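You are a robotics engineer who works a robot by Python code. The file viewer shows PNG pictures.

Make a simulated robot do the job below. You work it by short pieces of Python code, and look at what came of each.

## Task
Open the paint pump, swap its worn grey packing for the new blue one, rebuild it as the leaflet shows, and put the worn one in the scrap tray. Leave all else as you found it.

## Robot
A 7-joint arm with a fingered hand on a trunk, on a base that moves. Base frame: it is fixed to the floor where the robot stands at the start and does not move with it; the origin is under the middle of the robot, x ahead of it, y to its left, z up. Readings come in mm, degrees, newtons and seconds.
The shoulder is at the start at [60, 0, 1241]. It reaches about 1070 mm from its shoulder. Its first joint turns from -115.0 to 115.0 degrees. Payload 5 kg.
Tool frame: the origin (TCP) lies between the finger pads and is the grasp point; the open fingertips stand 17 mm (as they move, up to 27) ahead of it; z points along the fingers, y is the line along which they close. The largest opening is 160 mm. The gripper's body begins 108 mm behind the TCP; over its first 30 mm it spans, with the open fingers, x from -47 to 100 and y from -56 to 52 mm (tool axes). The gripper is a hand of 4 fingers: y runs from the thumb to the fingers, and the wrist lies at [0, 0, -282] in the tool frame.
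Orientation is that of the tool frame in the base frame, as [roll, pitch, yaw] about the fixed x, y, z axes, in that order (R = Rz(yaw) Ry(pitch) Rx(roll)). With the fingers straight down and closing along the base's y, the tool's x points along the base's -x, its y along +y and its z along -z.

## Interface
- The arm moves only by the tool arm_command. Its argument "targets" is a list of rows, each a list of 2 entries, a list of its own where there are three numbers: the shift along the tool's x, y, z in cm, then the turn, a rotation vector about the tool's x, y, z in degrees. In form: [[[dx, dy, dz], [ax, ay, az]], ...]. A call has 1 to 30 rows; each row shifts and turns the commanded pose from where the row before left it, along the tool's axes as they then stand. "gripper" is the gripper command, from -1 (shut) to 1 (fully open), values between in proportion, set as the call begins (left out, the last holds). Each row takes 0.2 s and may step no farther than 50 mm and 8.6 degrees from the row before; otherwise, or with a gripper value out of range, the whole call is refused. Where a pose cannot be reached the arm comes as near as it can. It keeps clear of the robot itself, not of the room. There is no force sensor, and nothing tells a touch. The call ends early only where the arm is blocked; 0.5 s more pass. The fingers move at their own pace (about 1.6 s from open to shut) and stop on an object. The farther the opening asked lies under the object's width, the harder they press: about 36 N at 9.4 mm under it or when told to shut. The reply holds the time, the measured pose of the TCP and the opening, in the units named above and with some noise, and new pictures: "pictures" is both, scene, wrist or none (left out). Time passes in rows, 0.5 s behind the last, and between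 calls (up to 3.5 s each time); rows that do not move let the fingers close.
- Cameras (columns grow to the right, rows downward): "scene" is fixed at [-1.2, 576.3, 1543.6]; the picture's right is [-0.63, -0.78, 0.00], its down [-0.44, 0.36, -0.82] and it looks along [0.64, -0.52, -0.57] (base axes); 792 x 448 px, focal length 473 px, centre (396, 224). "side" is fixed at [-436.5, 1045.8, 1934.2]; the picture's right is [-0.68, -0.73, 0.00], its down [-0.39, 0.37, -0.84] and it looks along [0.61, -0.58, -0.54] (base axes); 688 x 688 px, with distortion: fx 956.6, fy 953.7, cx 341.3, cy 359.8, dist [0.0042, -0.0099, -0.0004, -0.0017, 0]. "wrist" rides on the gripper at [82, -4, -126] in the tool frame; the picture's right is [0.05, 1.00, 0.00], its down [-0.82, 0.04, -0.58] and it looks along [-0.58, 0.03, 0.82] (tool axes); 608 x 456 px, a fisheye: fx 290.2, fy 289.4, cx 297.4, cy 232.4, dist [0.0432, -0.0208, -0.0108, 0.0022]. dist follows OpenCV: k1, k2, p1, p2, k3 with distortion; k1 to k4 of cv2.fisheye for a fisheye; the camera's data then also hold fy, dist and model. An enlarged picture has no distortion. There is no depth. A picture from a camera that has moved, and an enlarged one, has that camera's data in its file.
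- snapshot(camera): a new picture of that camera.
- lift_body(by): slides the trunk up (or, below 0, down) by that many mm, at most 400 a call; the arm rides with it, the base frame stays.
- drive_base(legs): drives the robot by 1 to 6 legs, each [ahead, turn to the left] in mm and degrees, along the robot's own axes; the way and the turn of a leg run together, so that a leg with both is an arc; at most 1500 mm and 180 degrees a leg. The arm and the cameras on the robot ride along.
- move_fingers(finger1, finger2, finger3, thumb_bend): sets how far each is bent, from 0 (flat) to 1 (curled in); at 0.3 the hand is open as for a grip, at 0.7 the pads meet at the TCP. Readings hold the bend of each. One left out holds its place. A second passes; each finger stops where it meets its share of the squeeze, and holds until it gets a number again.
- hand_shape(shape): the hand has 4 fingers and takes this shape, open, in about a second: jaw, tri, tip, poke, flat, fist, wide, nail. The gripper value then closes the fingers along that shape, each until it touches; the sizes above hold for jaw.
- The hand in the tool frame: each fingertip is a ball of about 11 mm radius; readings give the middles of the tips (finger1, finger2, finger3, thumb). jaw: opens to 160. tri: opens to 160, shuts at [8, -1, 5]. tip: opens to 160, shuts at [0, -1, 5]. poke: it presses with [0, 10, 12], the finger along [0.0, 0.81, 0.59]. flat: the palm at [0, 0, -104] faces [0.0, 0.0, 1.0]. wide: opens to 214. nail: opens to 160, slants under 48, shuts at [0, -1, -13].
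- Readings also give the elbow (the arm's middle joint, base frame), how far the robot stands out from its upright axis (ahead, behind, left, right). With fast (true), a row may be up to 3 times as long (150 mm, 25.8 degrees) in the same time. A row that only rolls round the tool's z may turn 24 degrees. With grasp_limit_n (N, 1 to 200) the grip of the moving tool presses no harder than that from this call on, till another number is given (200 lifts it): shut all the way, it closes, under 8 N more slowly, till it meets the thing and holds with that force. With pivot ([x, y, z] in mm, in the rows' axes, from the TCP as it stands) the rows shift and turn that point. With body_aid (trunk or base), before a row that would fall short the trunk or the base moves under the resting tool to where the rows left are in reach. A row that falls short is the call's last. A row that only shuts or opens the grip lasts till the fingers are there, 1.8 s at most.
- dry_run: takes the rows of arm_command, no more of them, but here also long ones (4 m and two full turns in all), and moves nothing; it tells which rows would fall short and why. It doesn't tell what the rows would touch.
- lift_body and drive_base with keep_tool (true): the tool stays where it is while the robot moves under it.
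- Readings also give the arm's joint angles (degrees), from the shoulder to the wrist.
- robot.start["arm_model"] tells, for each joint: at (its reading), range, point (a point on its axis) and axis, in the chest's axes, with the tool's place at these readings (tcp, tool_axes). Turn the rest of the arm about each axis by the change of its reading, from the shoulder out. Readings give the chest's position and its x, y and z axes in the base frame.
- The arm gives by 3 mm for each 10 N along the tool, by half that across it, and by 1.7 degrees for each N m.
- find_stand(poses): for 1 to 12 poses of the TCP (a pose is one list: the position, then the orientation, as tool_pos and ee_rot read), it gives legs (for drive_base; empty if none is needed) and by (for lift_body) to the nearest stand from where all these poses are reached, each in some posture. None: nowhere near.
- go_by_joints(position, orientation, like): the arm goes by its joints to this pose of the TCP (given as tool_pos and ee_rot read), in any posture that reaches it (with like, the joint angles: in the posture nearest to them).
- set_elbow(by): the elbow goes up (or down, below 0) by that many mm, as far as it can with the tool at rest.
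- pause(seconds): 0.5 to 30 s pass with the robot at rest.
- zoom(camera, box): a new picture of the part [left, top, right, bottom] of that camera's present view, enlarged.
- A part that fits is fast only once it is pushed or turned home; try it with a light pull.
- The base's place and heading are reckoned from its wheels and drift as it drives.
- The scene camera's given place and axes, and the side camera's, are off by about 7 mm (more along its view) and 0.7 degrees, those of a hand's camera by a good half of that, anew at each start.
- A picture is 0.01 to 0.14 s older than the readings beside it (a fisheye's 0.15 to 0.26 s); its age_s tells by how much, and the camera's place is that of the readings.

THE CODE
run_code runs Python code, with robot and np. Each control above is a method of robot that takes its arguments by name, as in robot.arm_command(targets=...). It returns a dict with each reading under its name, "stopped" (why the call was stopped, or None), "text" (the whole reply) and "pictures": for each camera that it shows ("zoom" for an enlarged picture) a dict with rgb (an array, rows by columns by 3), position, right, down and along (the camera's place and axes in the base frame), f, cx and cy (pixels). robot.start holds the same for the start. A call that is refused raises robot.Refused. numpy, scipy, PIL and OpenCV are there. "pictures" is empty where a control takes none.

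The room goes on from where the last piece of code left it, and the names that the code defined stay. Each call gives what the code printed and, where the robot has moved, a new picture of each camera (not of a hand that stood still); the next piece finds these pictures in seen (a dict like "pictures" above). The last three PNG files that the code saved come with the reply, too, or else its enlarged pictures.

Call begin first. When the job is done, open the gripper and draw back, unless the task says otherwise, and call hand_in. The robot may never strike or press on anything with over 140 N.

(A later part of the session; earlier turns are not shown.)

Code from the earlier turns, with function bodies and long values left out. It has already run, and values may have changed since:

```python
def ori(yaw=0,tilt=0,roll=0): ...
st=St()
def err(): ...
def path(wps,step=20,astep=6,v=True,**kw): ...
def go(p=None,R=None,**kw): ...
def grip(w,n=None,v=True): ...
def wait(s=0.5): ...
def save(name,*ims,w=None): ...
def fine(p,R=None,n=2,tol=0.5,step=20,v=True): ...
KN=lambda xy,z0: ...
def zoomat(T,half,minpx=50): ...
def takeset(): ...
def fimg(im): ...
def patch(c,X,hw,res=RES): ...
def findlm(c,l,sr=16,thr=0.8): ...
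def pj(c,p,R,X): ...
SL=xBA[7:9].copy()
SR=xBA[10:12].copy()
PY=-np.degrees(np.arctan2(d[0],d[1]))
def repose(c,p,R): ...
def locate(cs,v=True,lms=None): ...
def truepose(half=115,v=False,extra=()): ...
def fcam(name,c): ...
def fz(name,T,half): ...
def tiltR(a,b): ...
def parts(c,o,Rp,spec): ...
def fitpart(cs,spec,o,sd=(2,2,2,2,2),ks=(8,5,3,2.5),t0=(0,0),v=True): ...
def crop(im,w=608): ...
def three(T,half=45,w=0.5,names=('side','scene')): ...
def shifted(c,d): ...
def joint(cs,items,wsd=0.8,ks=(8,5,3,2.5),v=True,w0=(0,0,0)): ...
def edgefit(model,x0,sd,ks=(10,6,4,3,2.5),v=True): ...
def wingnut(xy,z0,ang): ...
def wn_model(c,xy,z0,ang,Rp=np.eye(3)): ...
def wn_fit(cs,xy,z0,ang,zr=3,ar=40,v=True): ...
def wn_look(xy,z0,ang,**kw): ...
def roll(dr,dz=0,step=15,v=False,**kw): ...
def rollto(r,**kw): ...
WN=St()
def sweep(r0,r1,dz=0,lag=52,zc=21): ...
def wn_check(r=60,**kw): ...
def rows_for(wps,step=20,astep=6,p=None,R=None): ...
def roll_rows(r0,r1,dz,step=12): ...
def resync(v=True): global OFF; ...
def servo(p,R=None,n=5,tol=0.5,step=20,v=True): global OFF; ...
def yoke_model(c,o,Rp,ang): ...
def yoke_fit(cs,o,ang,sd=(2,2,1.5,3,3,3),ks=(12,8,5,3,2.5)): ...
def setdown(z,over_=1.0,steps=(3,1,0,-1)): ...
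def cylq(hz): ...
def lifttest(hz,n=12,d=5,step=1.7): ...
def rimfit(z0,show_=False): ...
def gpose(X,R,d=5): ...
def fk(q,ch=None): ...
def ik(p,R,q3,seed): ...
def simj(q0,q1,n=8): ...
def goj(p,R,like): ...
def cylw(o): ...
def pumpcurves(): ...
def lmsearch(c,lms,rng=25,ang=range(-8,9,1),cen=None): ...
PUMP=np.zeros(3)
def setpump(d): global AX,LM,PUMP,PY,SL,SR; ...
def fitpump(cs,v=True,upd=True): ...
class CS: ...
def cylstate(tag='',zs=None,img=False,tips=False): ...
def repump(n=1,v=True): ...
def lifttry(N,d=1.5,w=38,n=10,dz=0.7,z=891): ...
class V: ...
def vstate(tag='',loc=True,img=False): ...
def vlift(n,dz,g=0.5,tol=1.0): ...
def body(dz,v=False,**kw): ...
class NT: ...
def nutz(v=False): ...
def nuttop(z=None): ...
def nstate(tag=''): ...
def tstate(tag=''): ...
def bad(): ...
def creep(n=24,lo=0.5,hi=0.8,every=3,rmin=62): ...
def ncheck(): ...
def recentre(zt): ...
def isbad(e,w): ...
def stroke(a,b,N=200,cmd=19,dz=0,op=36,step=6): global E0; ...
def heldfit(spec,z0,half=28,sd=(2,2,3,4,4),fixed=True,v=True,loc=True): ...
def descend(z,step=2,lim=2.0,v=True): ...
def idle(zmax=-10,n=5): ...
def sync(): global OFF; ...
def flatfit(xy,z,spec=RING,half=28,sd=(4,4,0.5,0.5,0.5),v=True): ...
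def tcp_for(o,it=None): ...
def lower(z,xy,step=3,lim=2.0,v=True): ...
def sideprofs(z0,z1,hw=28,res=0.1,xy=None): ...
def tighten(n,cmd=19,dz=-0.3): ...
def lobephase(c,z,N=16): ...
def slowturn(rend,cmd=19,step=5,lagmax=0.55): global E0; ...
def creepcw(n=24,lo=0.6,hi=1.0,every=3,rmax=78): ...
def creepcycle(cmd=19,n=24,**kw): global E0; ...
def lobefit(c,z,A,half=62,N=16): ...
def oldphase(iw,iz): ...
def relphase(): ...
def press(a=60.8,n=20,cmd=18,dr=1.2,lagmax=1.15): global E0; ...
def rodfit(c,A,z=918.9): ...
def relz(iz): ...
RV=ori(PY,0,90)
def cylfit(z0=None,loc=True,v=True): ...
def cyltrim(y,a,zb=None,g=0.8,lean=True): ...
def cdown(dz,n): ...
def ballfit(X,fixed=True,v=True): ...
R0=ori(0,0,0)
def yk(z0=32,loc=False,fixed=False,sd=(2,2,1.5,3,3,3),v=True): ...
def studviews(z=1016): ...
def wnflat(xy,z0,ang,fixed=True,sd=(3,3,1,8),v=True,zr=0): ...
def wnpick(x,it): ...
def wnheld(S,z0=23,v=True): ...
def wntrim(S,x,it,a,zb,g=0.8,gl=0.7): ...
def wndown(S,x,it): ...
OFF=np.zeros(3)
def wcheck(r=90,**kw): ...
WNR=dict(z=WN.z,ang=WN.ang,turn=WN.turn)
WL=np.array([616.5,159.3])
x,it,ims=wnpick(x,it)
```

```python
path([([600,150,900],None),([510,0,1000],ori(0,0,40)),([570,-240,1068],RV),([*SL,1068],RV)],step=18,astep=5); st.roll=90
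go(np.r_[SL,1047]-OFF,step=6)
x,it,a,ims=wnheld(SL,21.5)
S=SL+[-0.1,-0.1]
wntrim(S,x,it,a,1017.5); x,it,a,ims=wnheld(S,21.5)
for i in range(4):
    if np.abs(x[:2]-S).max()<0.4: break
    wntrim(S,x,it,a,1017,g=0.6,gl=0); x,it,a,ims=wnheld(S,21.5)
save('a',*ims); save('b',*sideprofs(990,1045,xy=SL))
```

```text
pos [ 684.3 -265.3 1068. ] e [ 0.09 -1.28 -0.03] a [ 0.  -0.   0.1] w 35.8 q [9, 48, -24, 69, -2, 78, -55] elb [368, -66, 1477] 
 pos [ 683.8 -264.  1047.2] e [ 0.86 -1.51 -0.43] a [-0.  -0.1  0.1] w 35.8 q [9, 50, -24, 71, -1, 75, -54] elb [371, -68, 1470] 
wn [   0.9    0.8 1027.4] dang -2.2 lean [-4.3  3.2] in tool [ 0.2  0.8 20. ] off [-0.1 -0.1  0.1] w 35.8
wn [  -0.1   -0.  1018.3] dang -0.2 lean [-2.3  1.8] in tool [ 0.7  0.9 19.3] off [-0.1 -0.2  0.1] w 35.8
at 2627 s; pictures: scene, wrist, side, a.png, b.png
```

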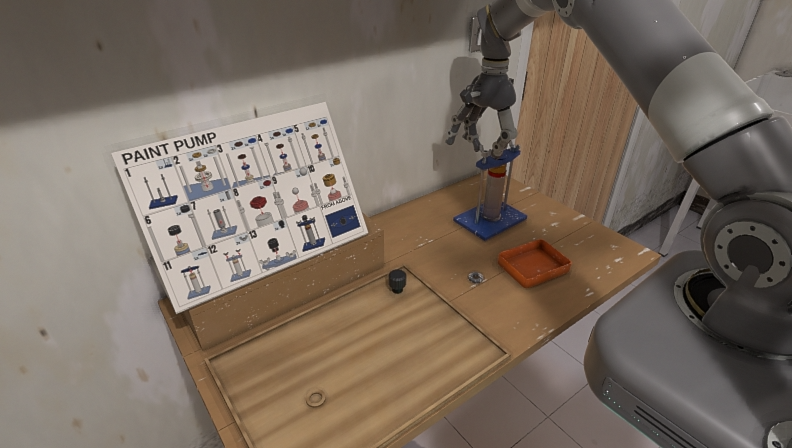

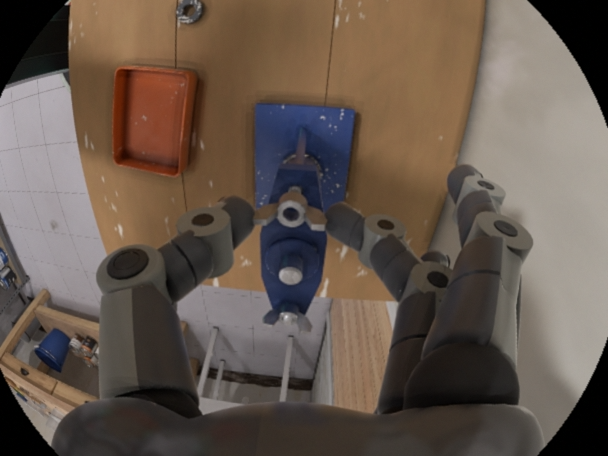

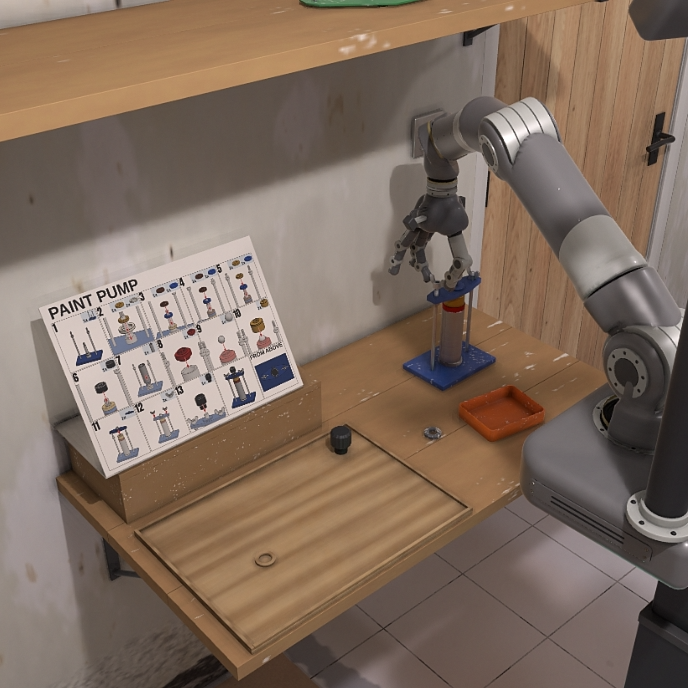

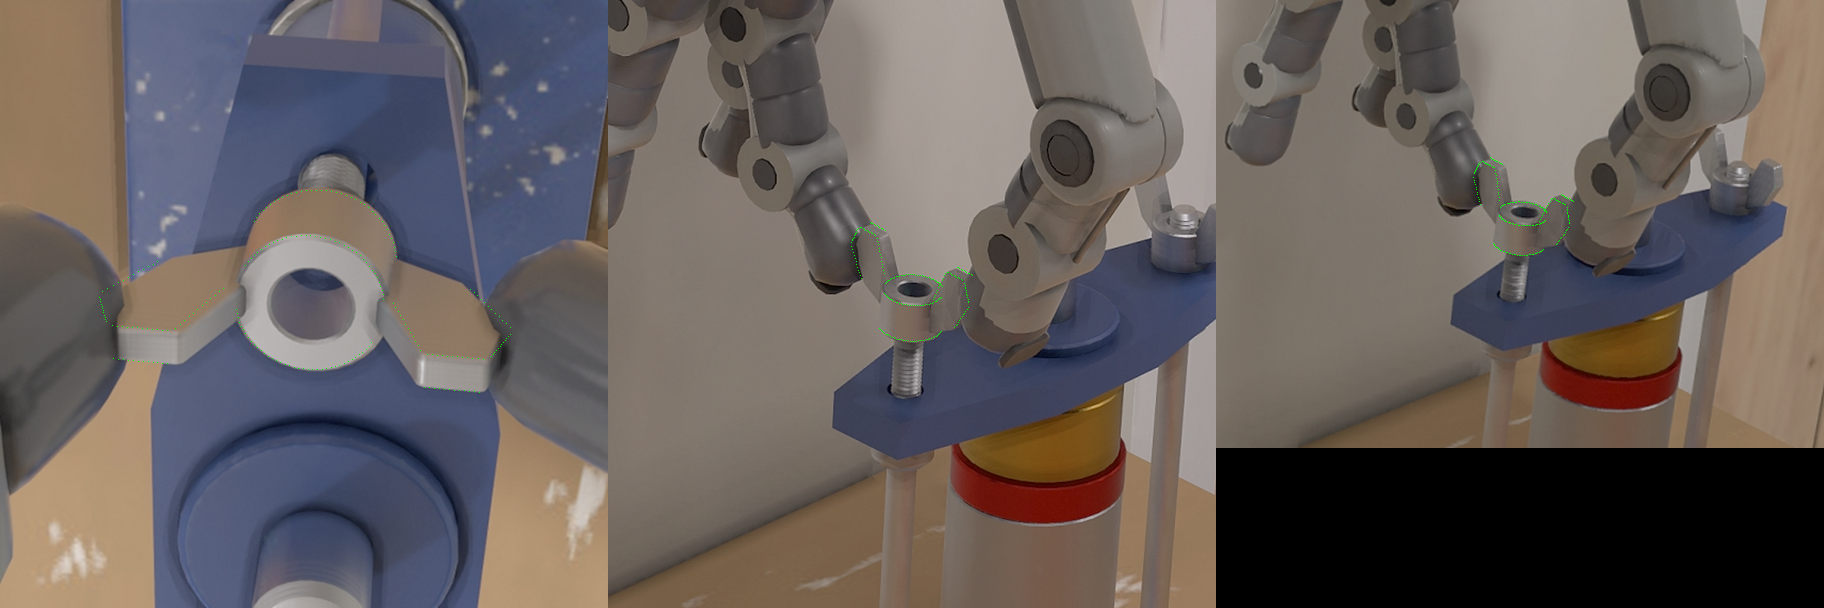

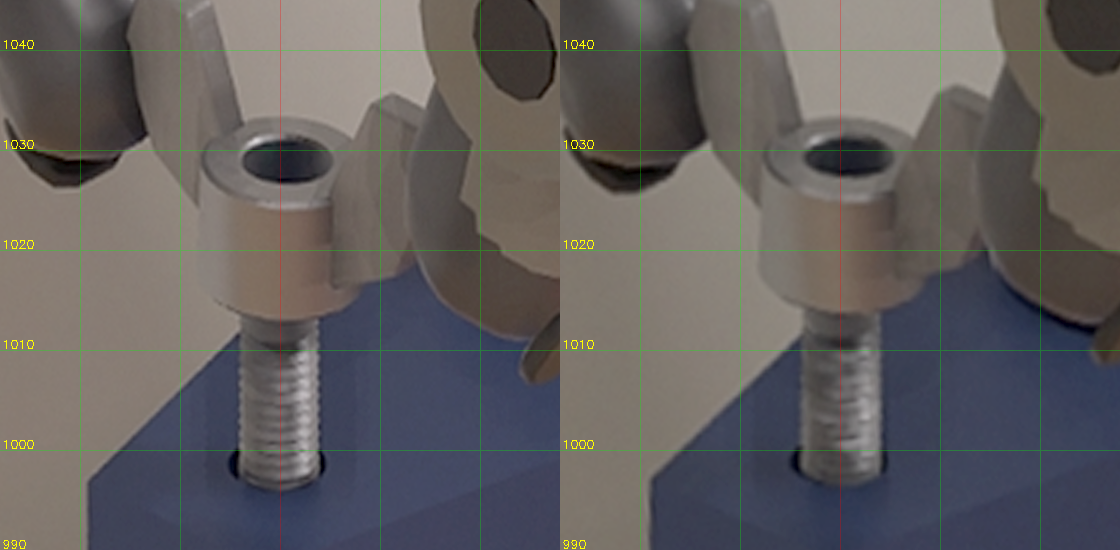

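```python
body(-6.5); tot=6.5; x,it,a,ims=wnheld(SL,19.3)
if x[2]<1013.2 and np.abs(np.degrees(a[:2])).max()<8:
    d=min(6,x[2]-1006.5); body(-d); tot+=d; x,it,a,ims=wnheld(SL,it[2])
    if x[2]<1009:
        grip(55,7); wait(0.8); body(tot); sync(); go([*SL,1065],RV,step=10); st.roll=90
        x,ims=wn_look(SL,1003.7,PY,zr=4)
save('a',*ims); save('b',*sideprofs(990,1040,xy=SL)); print(st.r['trunk travel left (down, up)'])
```

```text
wn [   0.    -0.5 1011.4] dang -3.0 lean [-1.2 -0.2] in tool [ 0.5  0.9 19.8] off [-0.1 -0.2  0.2] w 35.8
wn [   0.2   -0.6 1007.1] dang -1.2 lean [-0.6  0.7] in tool [ 0.8  1.1 19.8] off [-0.3 -0.3  0.2] w 35.8
grip 55 -> 53.2 [[0.6, 38.4, 7.3], [0.2, -40.0, 3.3]] [ 1.09 -2.34  1.27]
 pos [ 684.8 -263.1 1063.1] e [ 0.58  0.98 -1.85] a [-0.1  0.1  0.1] w 53.3 q [9, 48, -24, 70, -2, 78, -55] elb [367, -64, 1474] 
fit [ 684.26 -263.92 1003.67   -1.27] inl 190/474 med 1.05
[-855.0, 135.0]
at 2635 s; pictures: scene, wrist, side, a.png, b.png
```

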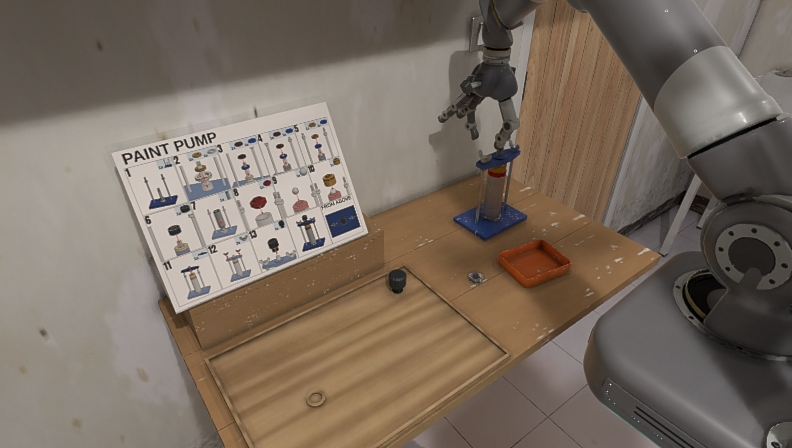

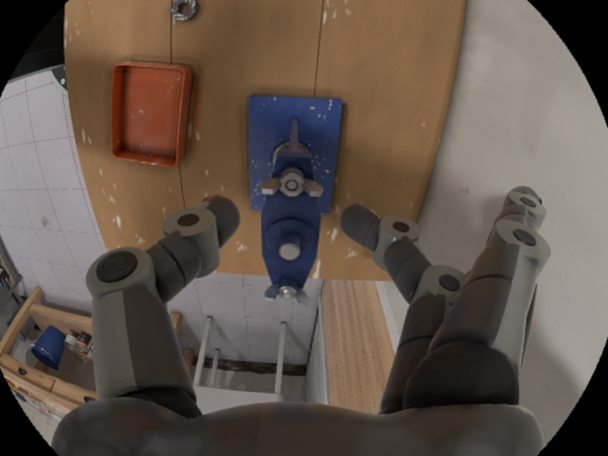

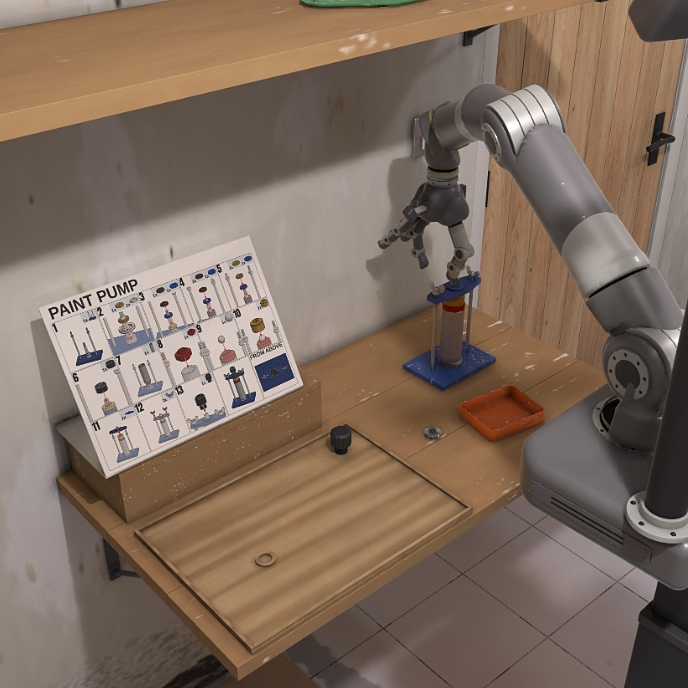

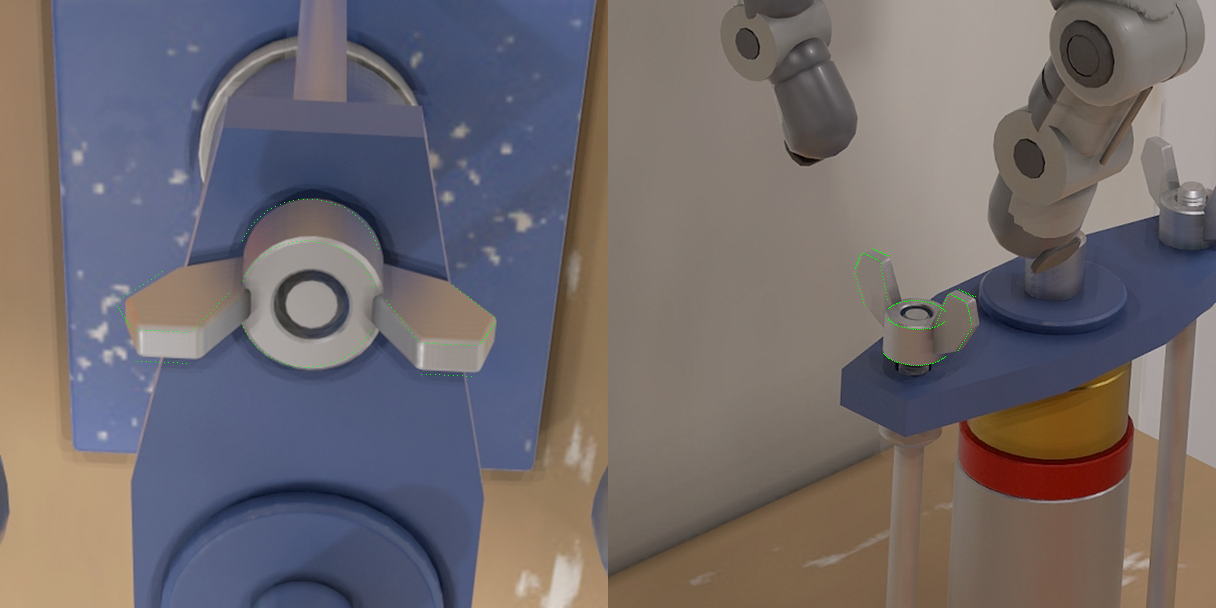

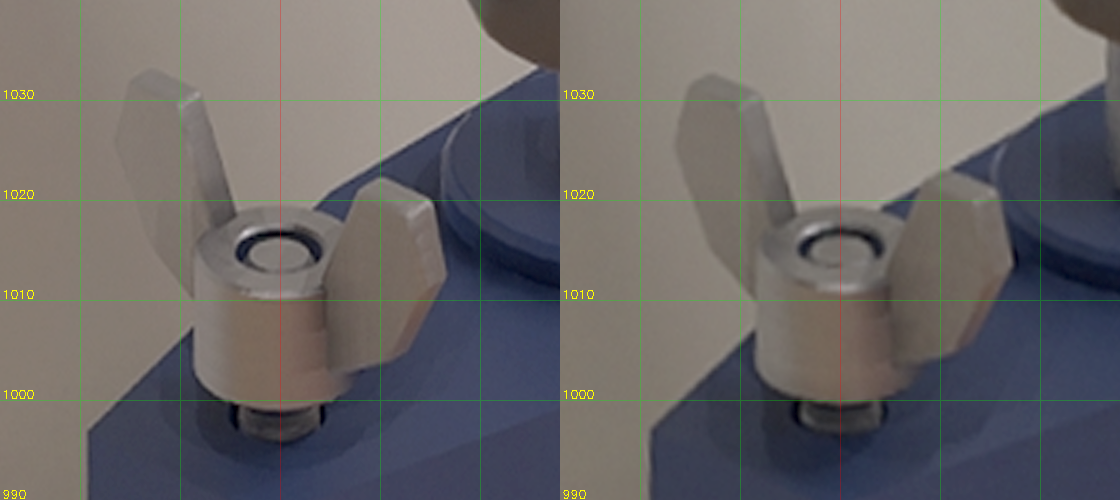

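```python
def wnset(S,z,ang,turn): WN.xy=np.array(S).copy(); WN.z=z; WN.ang=ang; WN.turn=turn
def snug(r0,r1,step=6,lagmax=0.6,zc=21.5,fast=None):
    go(np.r_[WN.xy,WN.z+48]-OFF,None,v=False); rollto(r0,step=23); go(np.r_[WN.xy,WN.z+zc]-OFF,None,step=9,v=False); wait(0.5)
    if fast: rollto(fast,step=12)
    e0=err()[0]; out=[]
    while st.roll<r1-0.1:
        roll(min(step,r1-st.roll),step=6); e,an=err(); out.append('%.0f:%.1f/%.0f'%((52+PY-st.roll)%180,an[2],st.r['width']))
        if an[2]>lagmax or st.r['width']>22 or np.linalg.norm(e-e0)>4.5: out.append('stop e=%s'%np.round(e-e0,1)); break
    print(' '.join(out)); re=st.roll
    roll(-12,step=6); go(np.r_[WN.xy,WN.z+48]-OFF,None,step=14,v=False)
    new=(52+PY-re)%180; d=-((WN.ang-new)%180); d=d+180 if d<-(re-r0) else d
    WN.turn+=d; WN.ang=(WN.ang+d)%180; WN.z+=d/360*1.25
grip(18,200)
wnset(SR,WNR['z'],WNR['ang'],WNR['turn'])
go([*SR,1062],step=12); servo([*SR,1050],step=8); servo([*SR,1050],step=8)
snug(38,242,fast=70); ims=wcheck(ar=24,zr=1.5); save('a',*ims); WNR=dict(z=WN.z,ang=WN.ang,turn=WN.turn)
```

```text
grip 18 -> 18.5 [[0.1, 15.6, 4.8], [0.6, -20.2, 3.5]] [ 0.58  1.08 -1.65]
 pos [ 682.  -372.1 1061.4] e [ 0.28  1.85 -0.55] a [0.  0.1 0.1] w 18.8 q [20, 57, -23, 54, -5, 87, -64] elb [376, -135, 1423] 
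servo err [ 0.86  0.03 -0.49] OFF [ 0.69  0.97 -0.17] it 5
servo err [-0.26 -0.16  0.17] OFF [0.73 1.36 0.12] it 2
155:-0.2/17 149:0.0/17 143:0.0/17 137:-0.2/20 131:0.2/19 125:0.0/17 119:-0.2/19 113:0.1/18 107:0.0/18 101:0.2/16 95:0.1/17 89:-0.1/18 83:-0.1/18 77:0.1/19 71:-0.2/18 65:0.2/18 59:0.0/18 53:-0.1/16 47:-0.3/18 41:0.0/18 35:-0.1/19 29:-0.2/18 23:0.1/17 17:-0.1/18 11:-0.2/17 5:0.0/20 179:-0.3/18 173:0.1/17 169:-0.1/19
fit [ 681.72 -373.96  998.68  168.68] inl 220/474 med 0.95
turn -1448 z 998.68 dang -0
at 2674 s; pictures: scene, wrist, side, a.png
```

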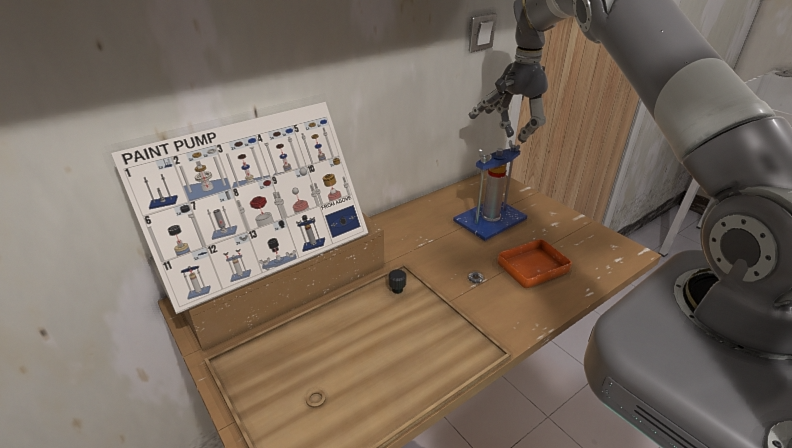

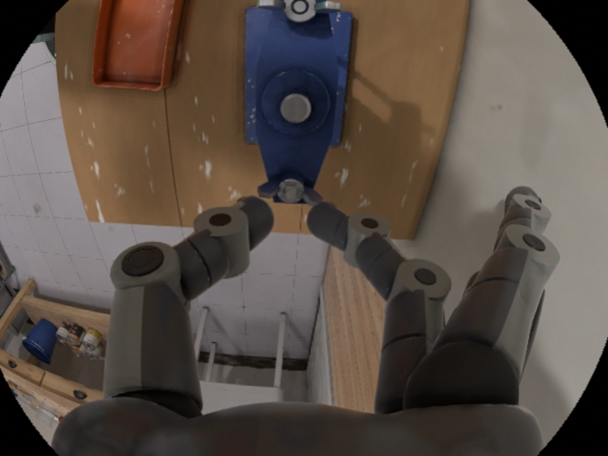

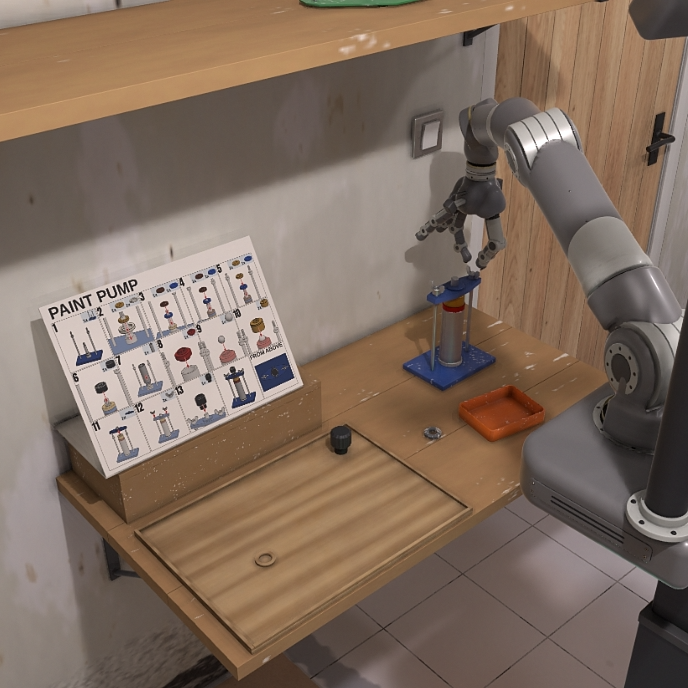

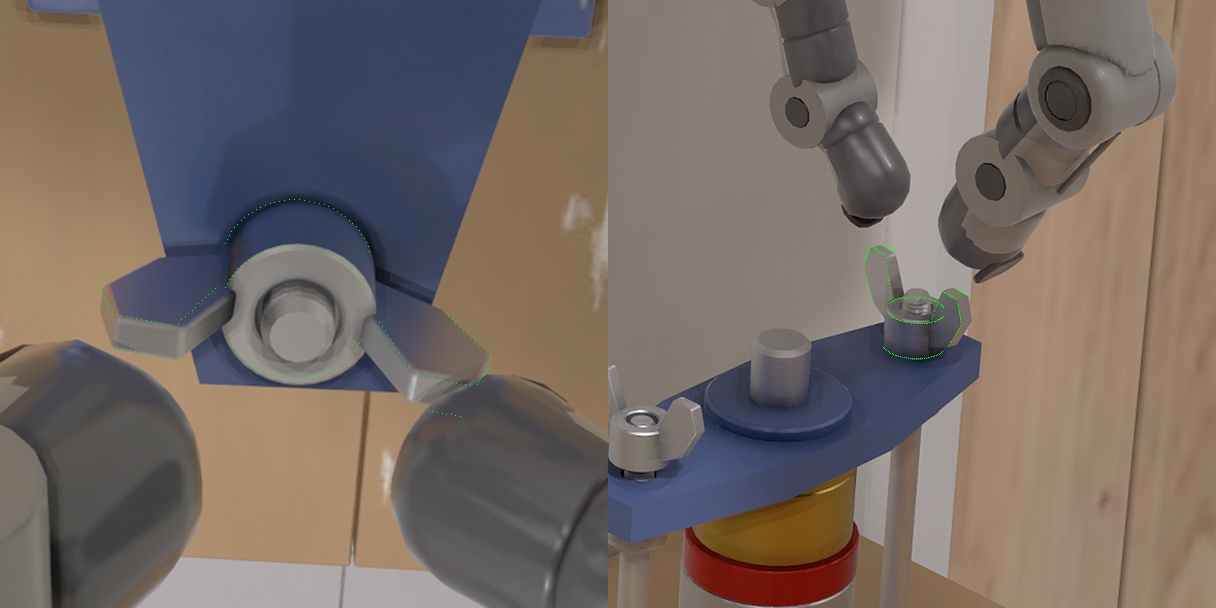

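```python
snug(38,146,step=4,fast=70,lagmax=0.9); ims=wcheck(r=60,ar=24,zr=1.5); save('a',*ims); WNR=dict(z=WN.z,ang=WN.ang,turn=WN.turn); print(WNR)
P0=PUMP.copy(); repump(2); setpump(P0)
```

```text
157:0.0/18 153:0.1/19 149:0.3/17 145:0.0/18 141:0.2/18 137:0.0/19 133:0.5/19 129:0.1/17 125:0.0/16 121:0.2/18 117:0.1/19 113:0.1/18 109:0.2/20 105:0.4/17 101:0.5/18 97:0.6/18 93:0.3/18 89:0.4/18 85:0.4/18
fit [ 681.92 -374.15  998.51   92.45] inl 234/474 med 0.89
turn -1525 z 998.51 dang 8
{'z': np.float64(998.5137574268989), 'ang': np.float64(92.44961046067071), 'turn': np.float64(-1524.5503895393294)}
pump [ 10.25 -21.73   1.17] n 52 res 0.03 tool dz [0.03 0.09]
at 2694 s; pictures: scene, wrist, side, a.png
```

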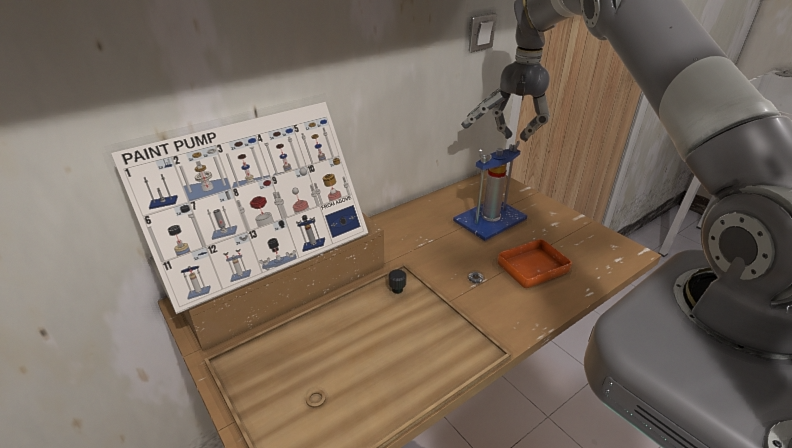

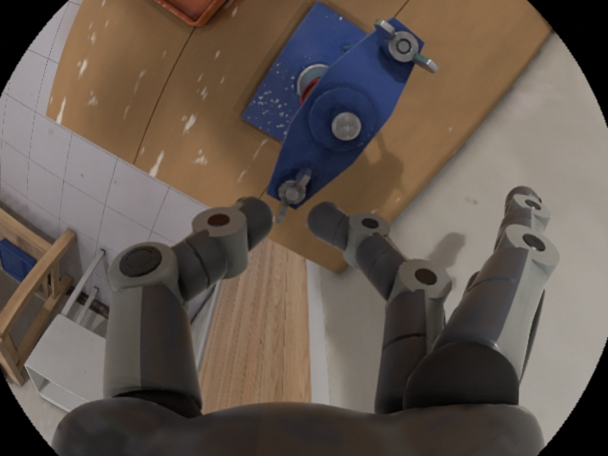

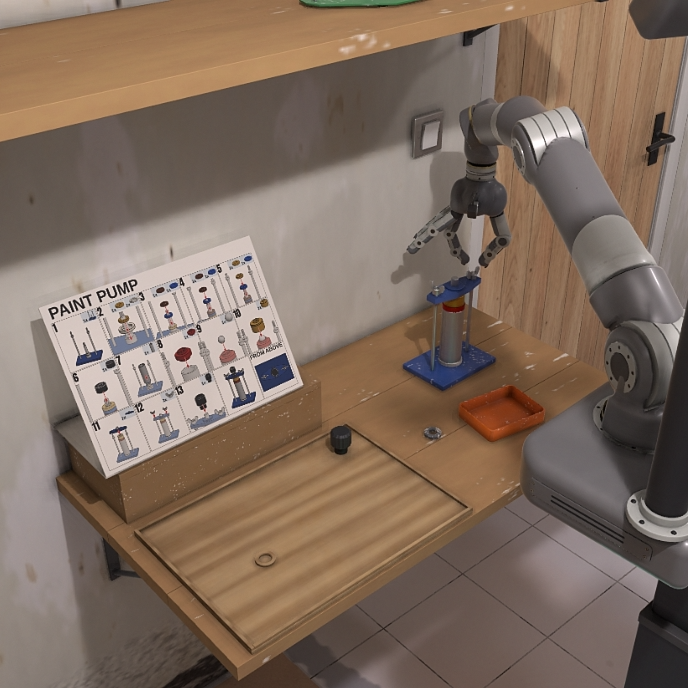

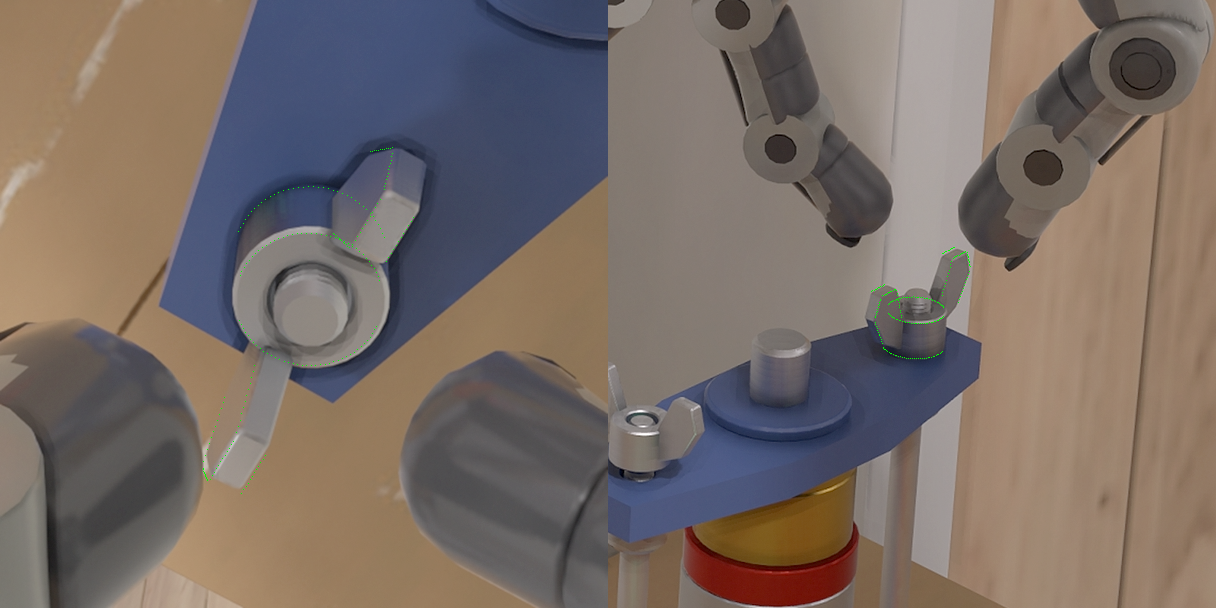

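```python
go(st.p+[0,0,12],step=10,v=False); rollto(90); go(np.r_[SL,1064]-OFF,step=12)
wnset(SL,1003.7,178.7,0)
servo([*SL,1052],step=8)
print(robot.dry_run(targets=[[[0,0,2.8],[0,0,-66]],[[0,0,0],[0,0,-66]]])['text'][:120])
sweep(20,152,0); ims=wcheck(r=60,ar=16,zr=1.5); save('a',*ims)
sweep(-42,152,-0.5); ims=wcheck(r=60,ar=16,zr=1.5); save('b',*ims); print(st.r['joint angles'])
```

```text
pos [ 684.6 -265.5 1063.1] e [ 1.11 -0.14 -0.75] a [ 0.  -0.   0.1] w 19.8 q [9, 49, -24, 70, -2, 78, -55] elb [370, -67, 1472] 
servo err [ 0.41 -0.46 -0.3 ] OFF [ 0.93  1.12 -0.01] it 0
every row is in reach
fingertips at the last pose, as now bent (base frame): [[580.0, -190.0, 1039.0], [672.0, -250.0, 1
sweep 20 152 e0 [0.71 3.05 0.35] e1 [0.51 1.95 0.85] [ 0.09 -0.18 -0.2 ] w 16.5 turn -100
fit [ 684.28 -264.11 1003.21   75.04] inl 187/474 med 0.82
turn -104 z 1003.21 dang -4
sweep -42 152 e0 [-0.39  3.85 -1.05] e1 [ 0.61  1.85 -0.05] [ 0.31  0.04 -0.3 ] w 17.1 turn -280
fit [ 684.43 -264.18 1002.54   81.23] inl 247/474 med 0.51
turn -277 z 1002.54 dang 3
[14.5, 48.1, -14.5, 70.4, -8.7, 74.3, -79.2]
at 2717 s; pictures: scene, wrist, side, a.png, b.png
```

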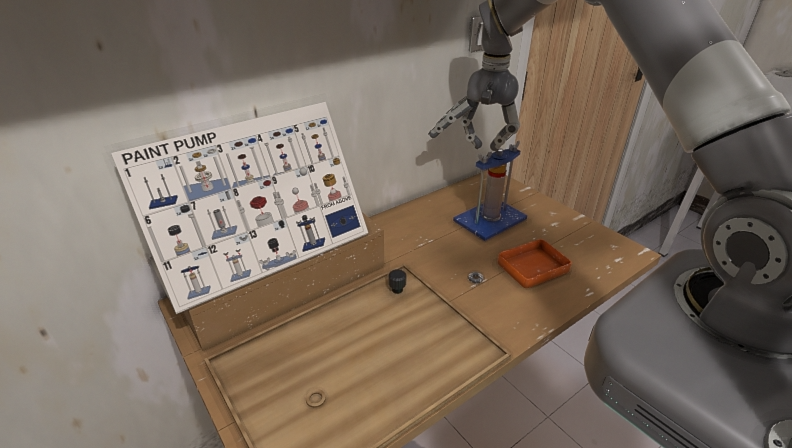

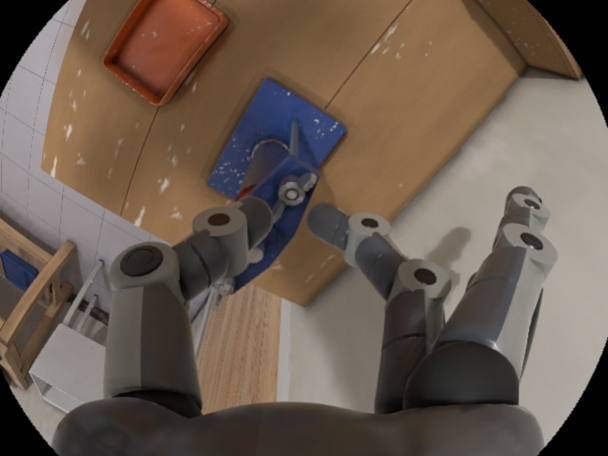

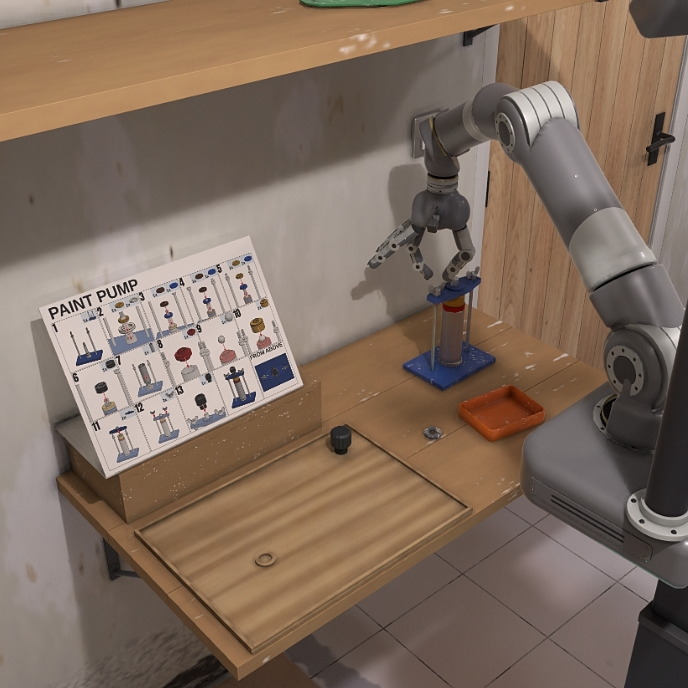

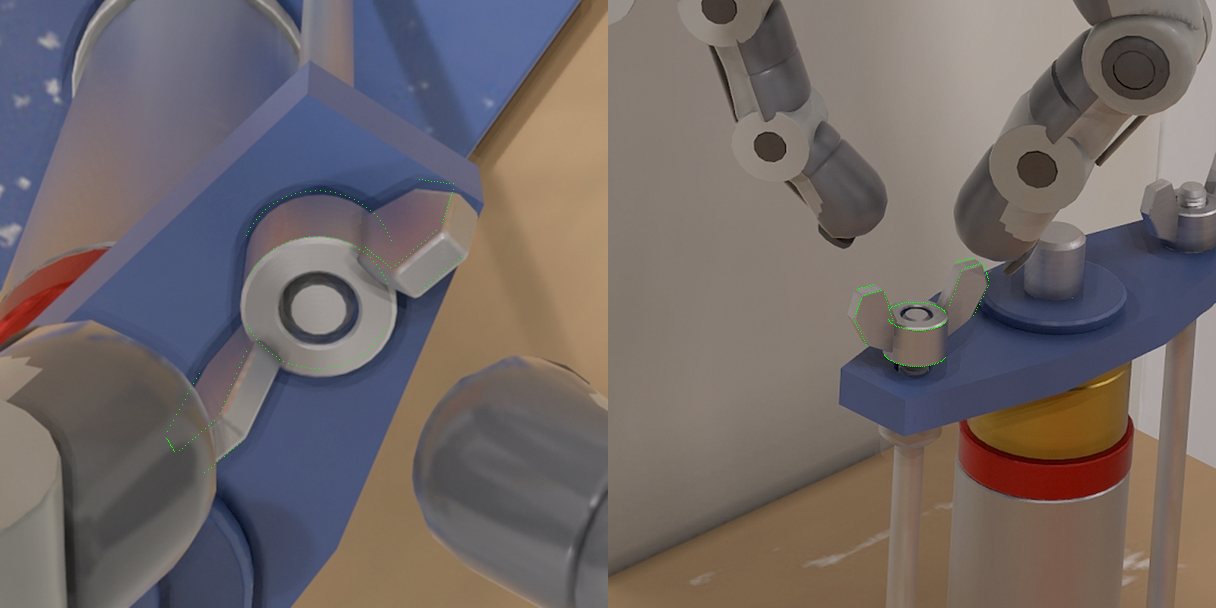

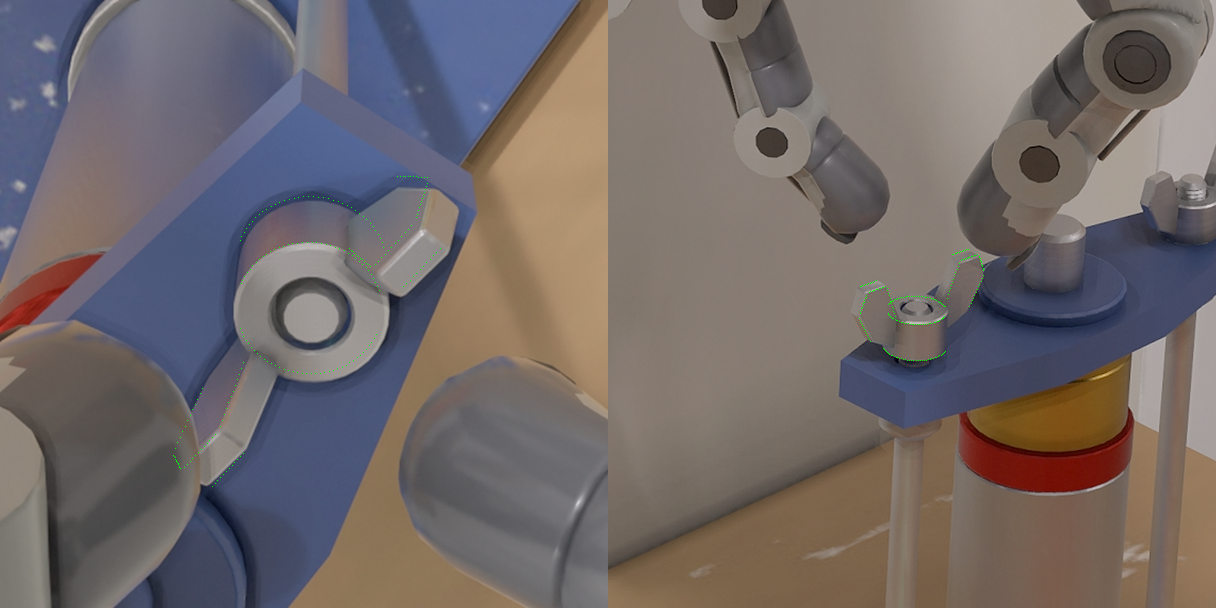

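```python
for k in range(5):
    sweep(-42,152,-0.62,zc=21.5); ims=wcheck(r=60,ar=12,zr=1.5)
    if not 68<WN.ang<90: print('angle off'); break
save('a',*ims); save('b',*sideprofs(990,1030,xy=SL,hw=22,res=0.07))
```

```text
sweep -42 152 e0 [0.11 1.15 0.15] e1 [0.61 2.25 0.35] [0.09 0.04 0.  ] w 18.3 turn -460
fit [ 684.39 -264.11 1001.95   80.36] inl 227/474 med 0.79
turn -458 z 1001.95 dang 2
sweep -42 152 e0 [ 0.91  0.65 -0.45] e1 [0.41 1.25 0.05] [0.31 0.05 0.  ] w 18.6 turn -640
fit [ 684.42 -264.17 1001.27   78.68] inl 186/474 med 1.05
turn -640 z 1001.27 dang -0
sweep -42 152 e0 [1.71 0.85 0.05] e1 [-0.09  1.55 -1.05] [ 0.22 -0.   -0.2 ] w 19.6 turn -820
fit [ 684.29 -264.23 1000.71   79.64] inl 188/474 med 0.96
turn -819 z 1000.71 dang 1
sweep -42 152 e0 [ 0.11  0.45 -1.05] e1 [-0.19  1.85 -0.05] [0.18 0.09 0.1 ] w 17.1 turn -1000
fit [ 684.29 -264.32 1000.07   79.32] inl 195/474 med 1.01
turn -999 z 1000.07 dang 1
sweep -42 152 e0 [ 1.21 -0.55  1.15] e1 [0.91 1.15 0.35] [-0.04  0.31 -0.4 ] w 18.1 turn -1180
fit [ 684.41 -264.32  999.41   79.37] inl 215/474 med 0.79
turn -1179 z 999.41 dang 1
at 2763 s; pictures: scene, wrist, side, a.png, b.png
```

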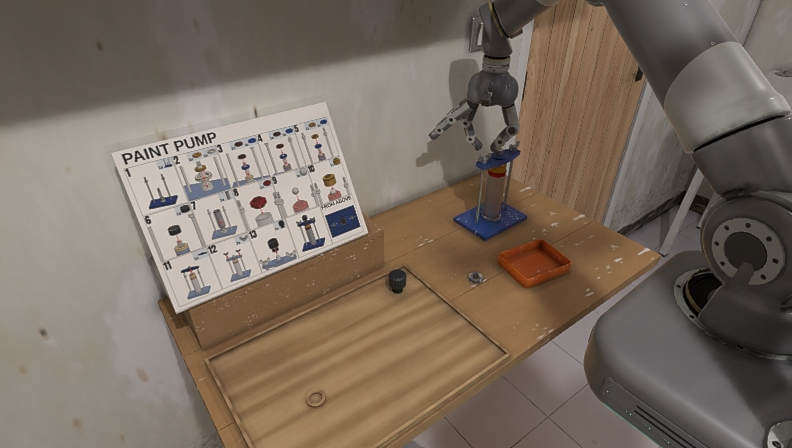

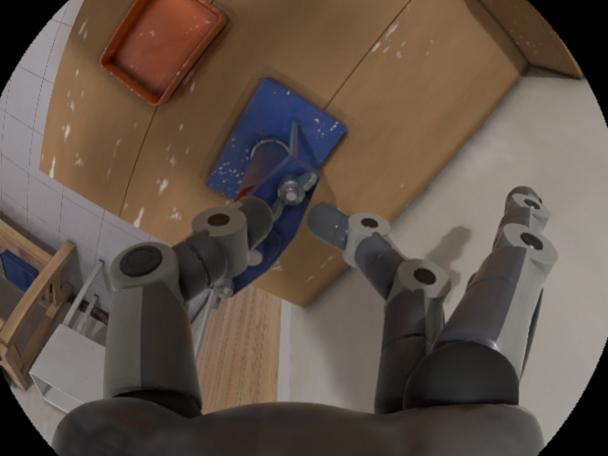

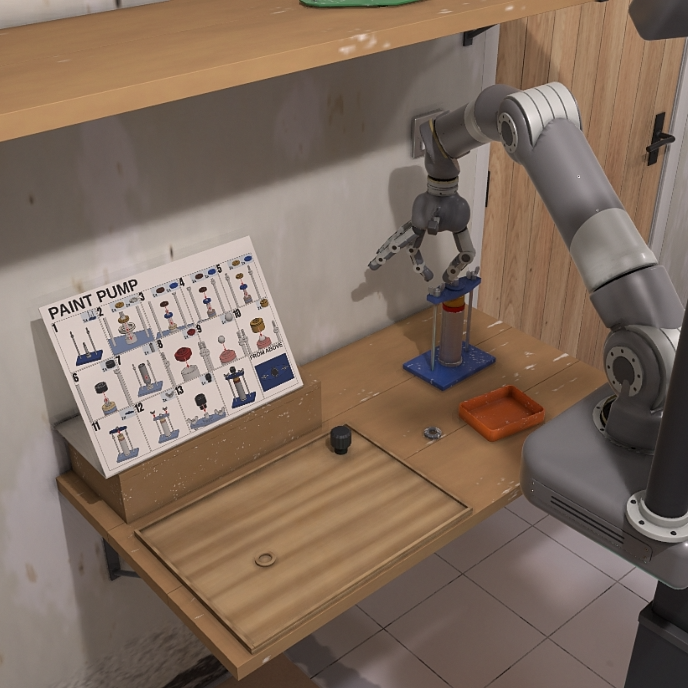

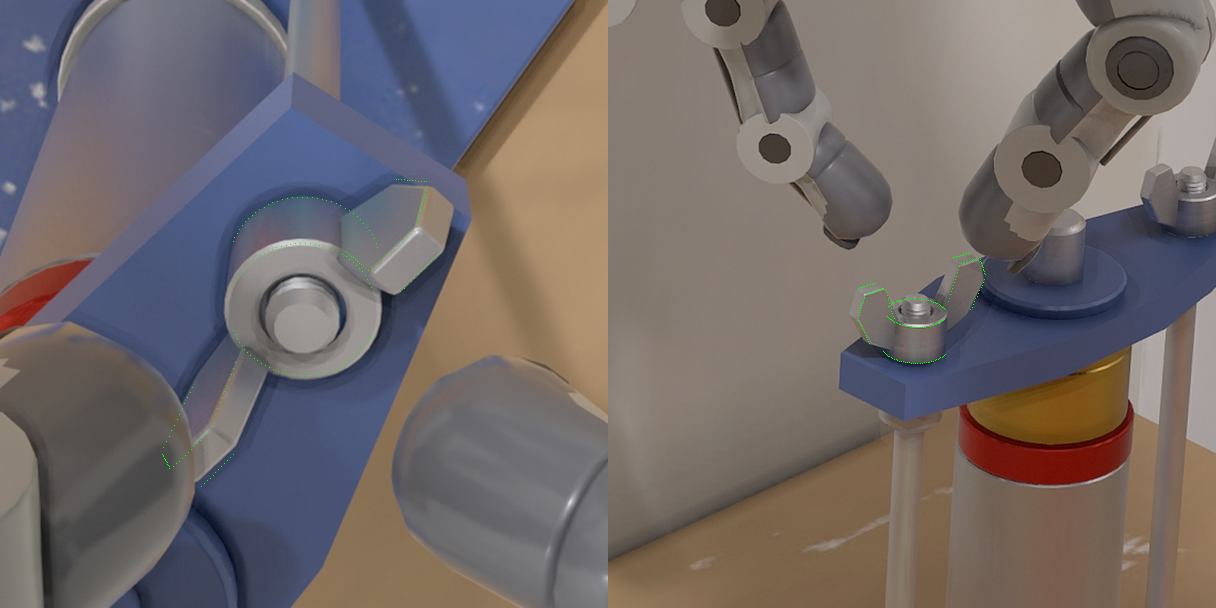

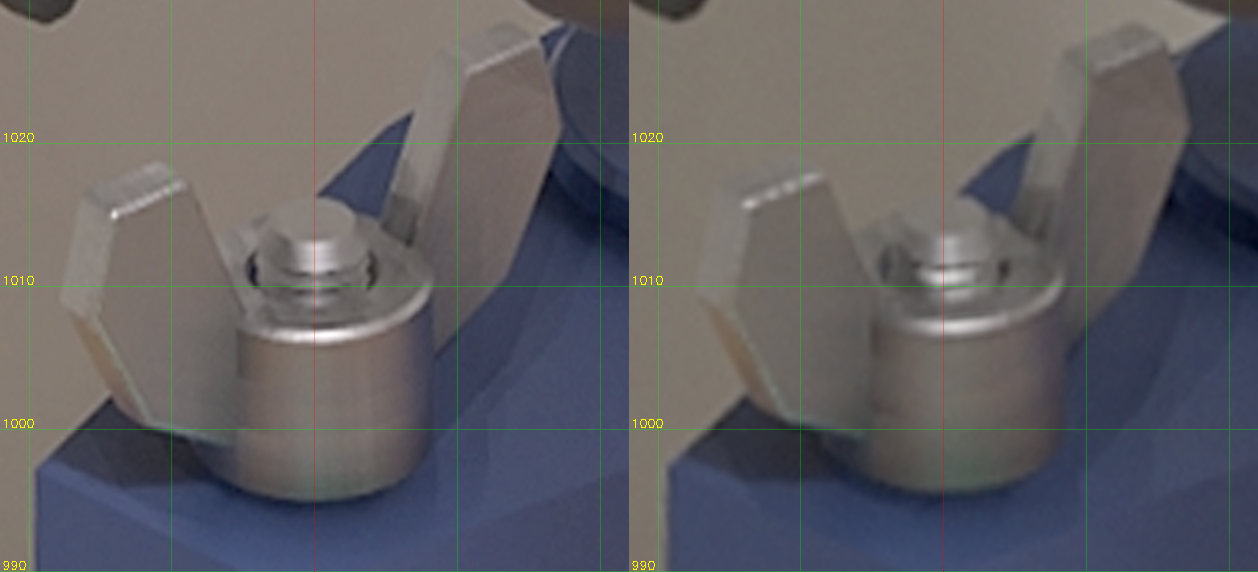

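```python
snug(-42,152,step=5,fast=102,lagmax=0.9,zc=21.8); ims=wcheck(r=60,ar=16,zr=1.5); save('a',*ims)
```

```text
124:0.1/18 119:0.4/19 114:-0.1/19 109:0.0/17 104:0.2/18 99:-0.1/18 94:0.1/19 89:0.3/18 84:0.1/18 79:0.2/18
fit [ 684.02 -263.95  998.98   80.36] inl 182/474 med 1.05
turn -1178 z 998.98 dang 2
at 2778 s; pictures: scene, wrist, side, a.png
```

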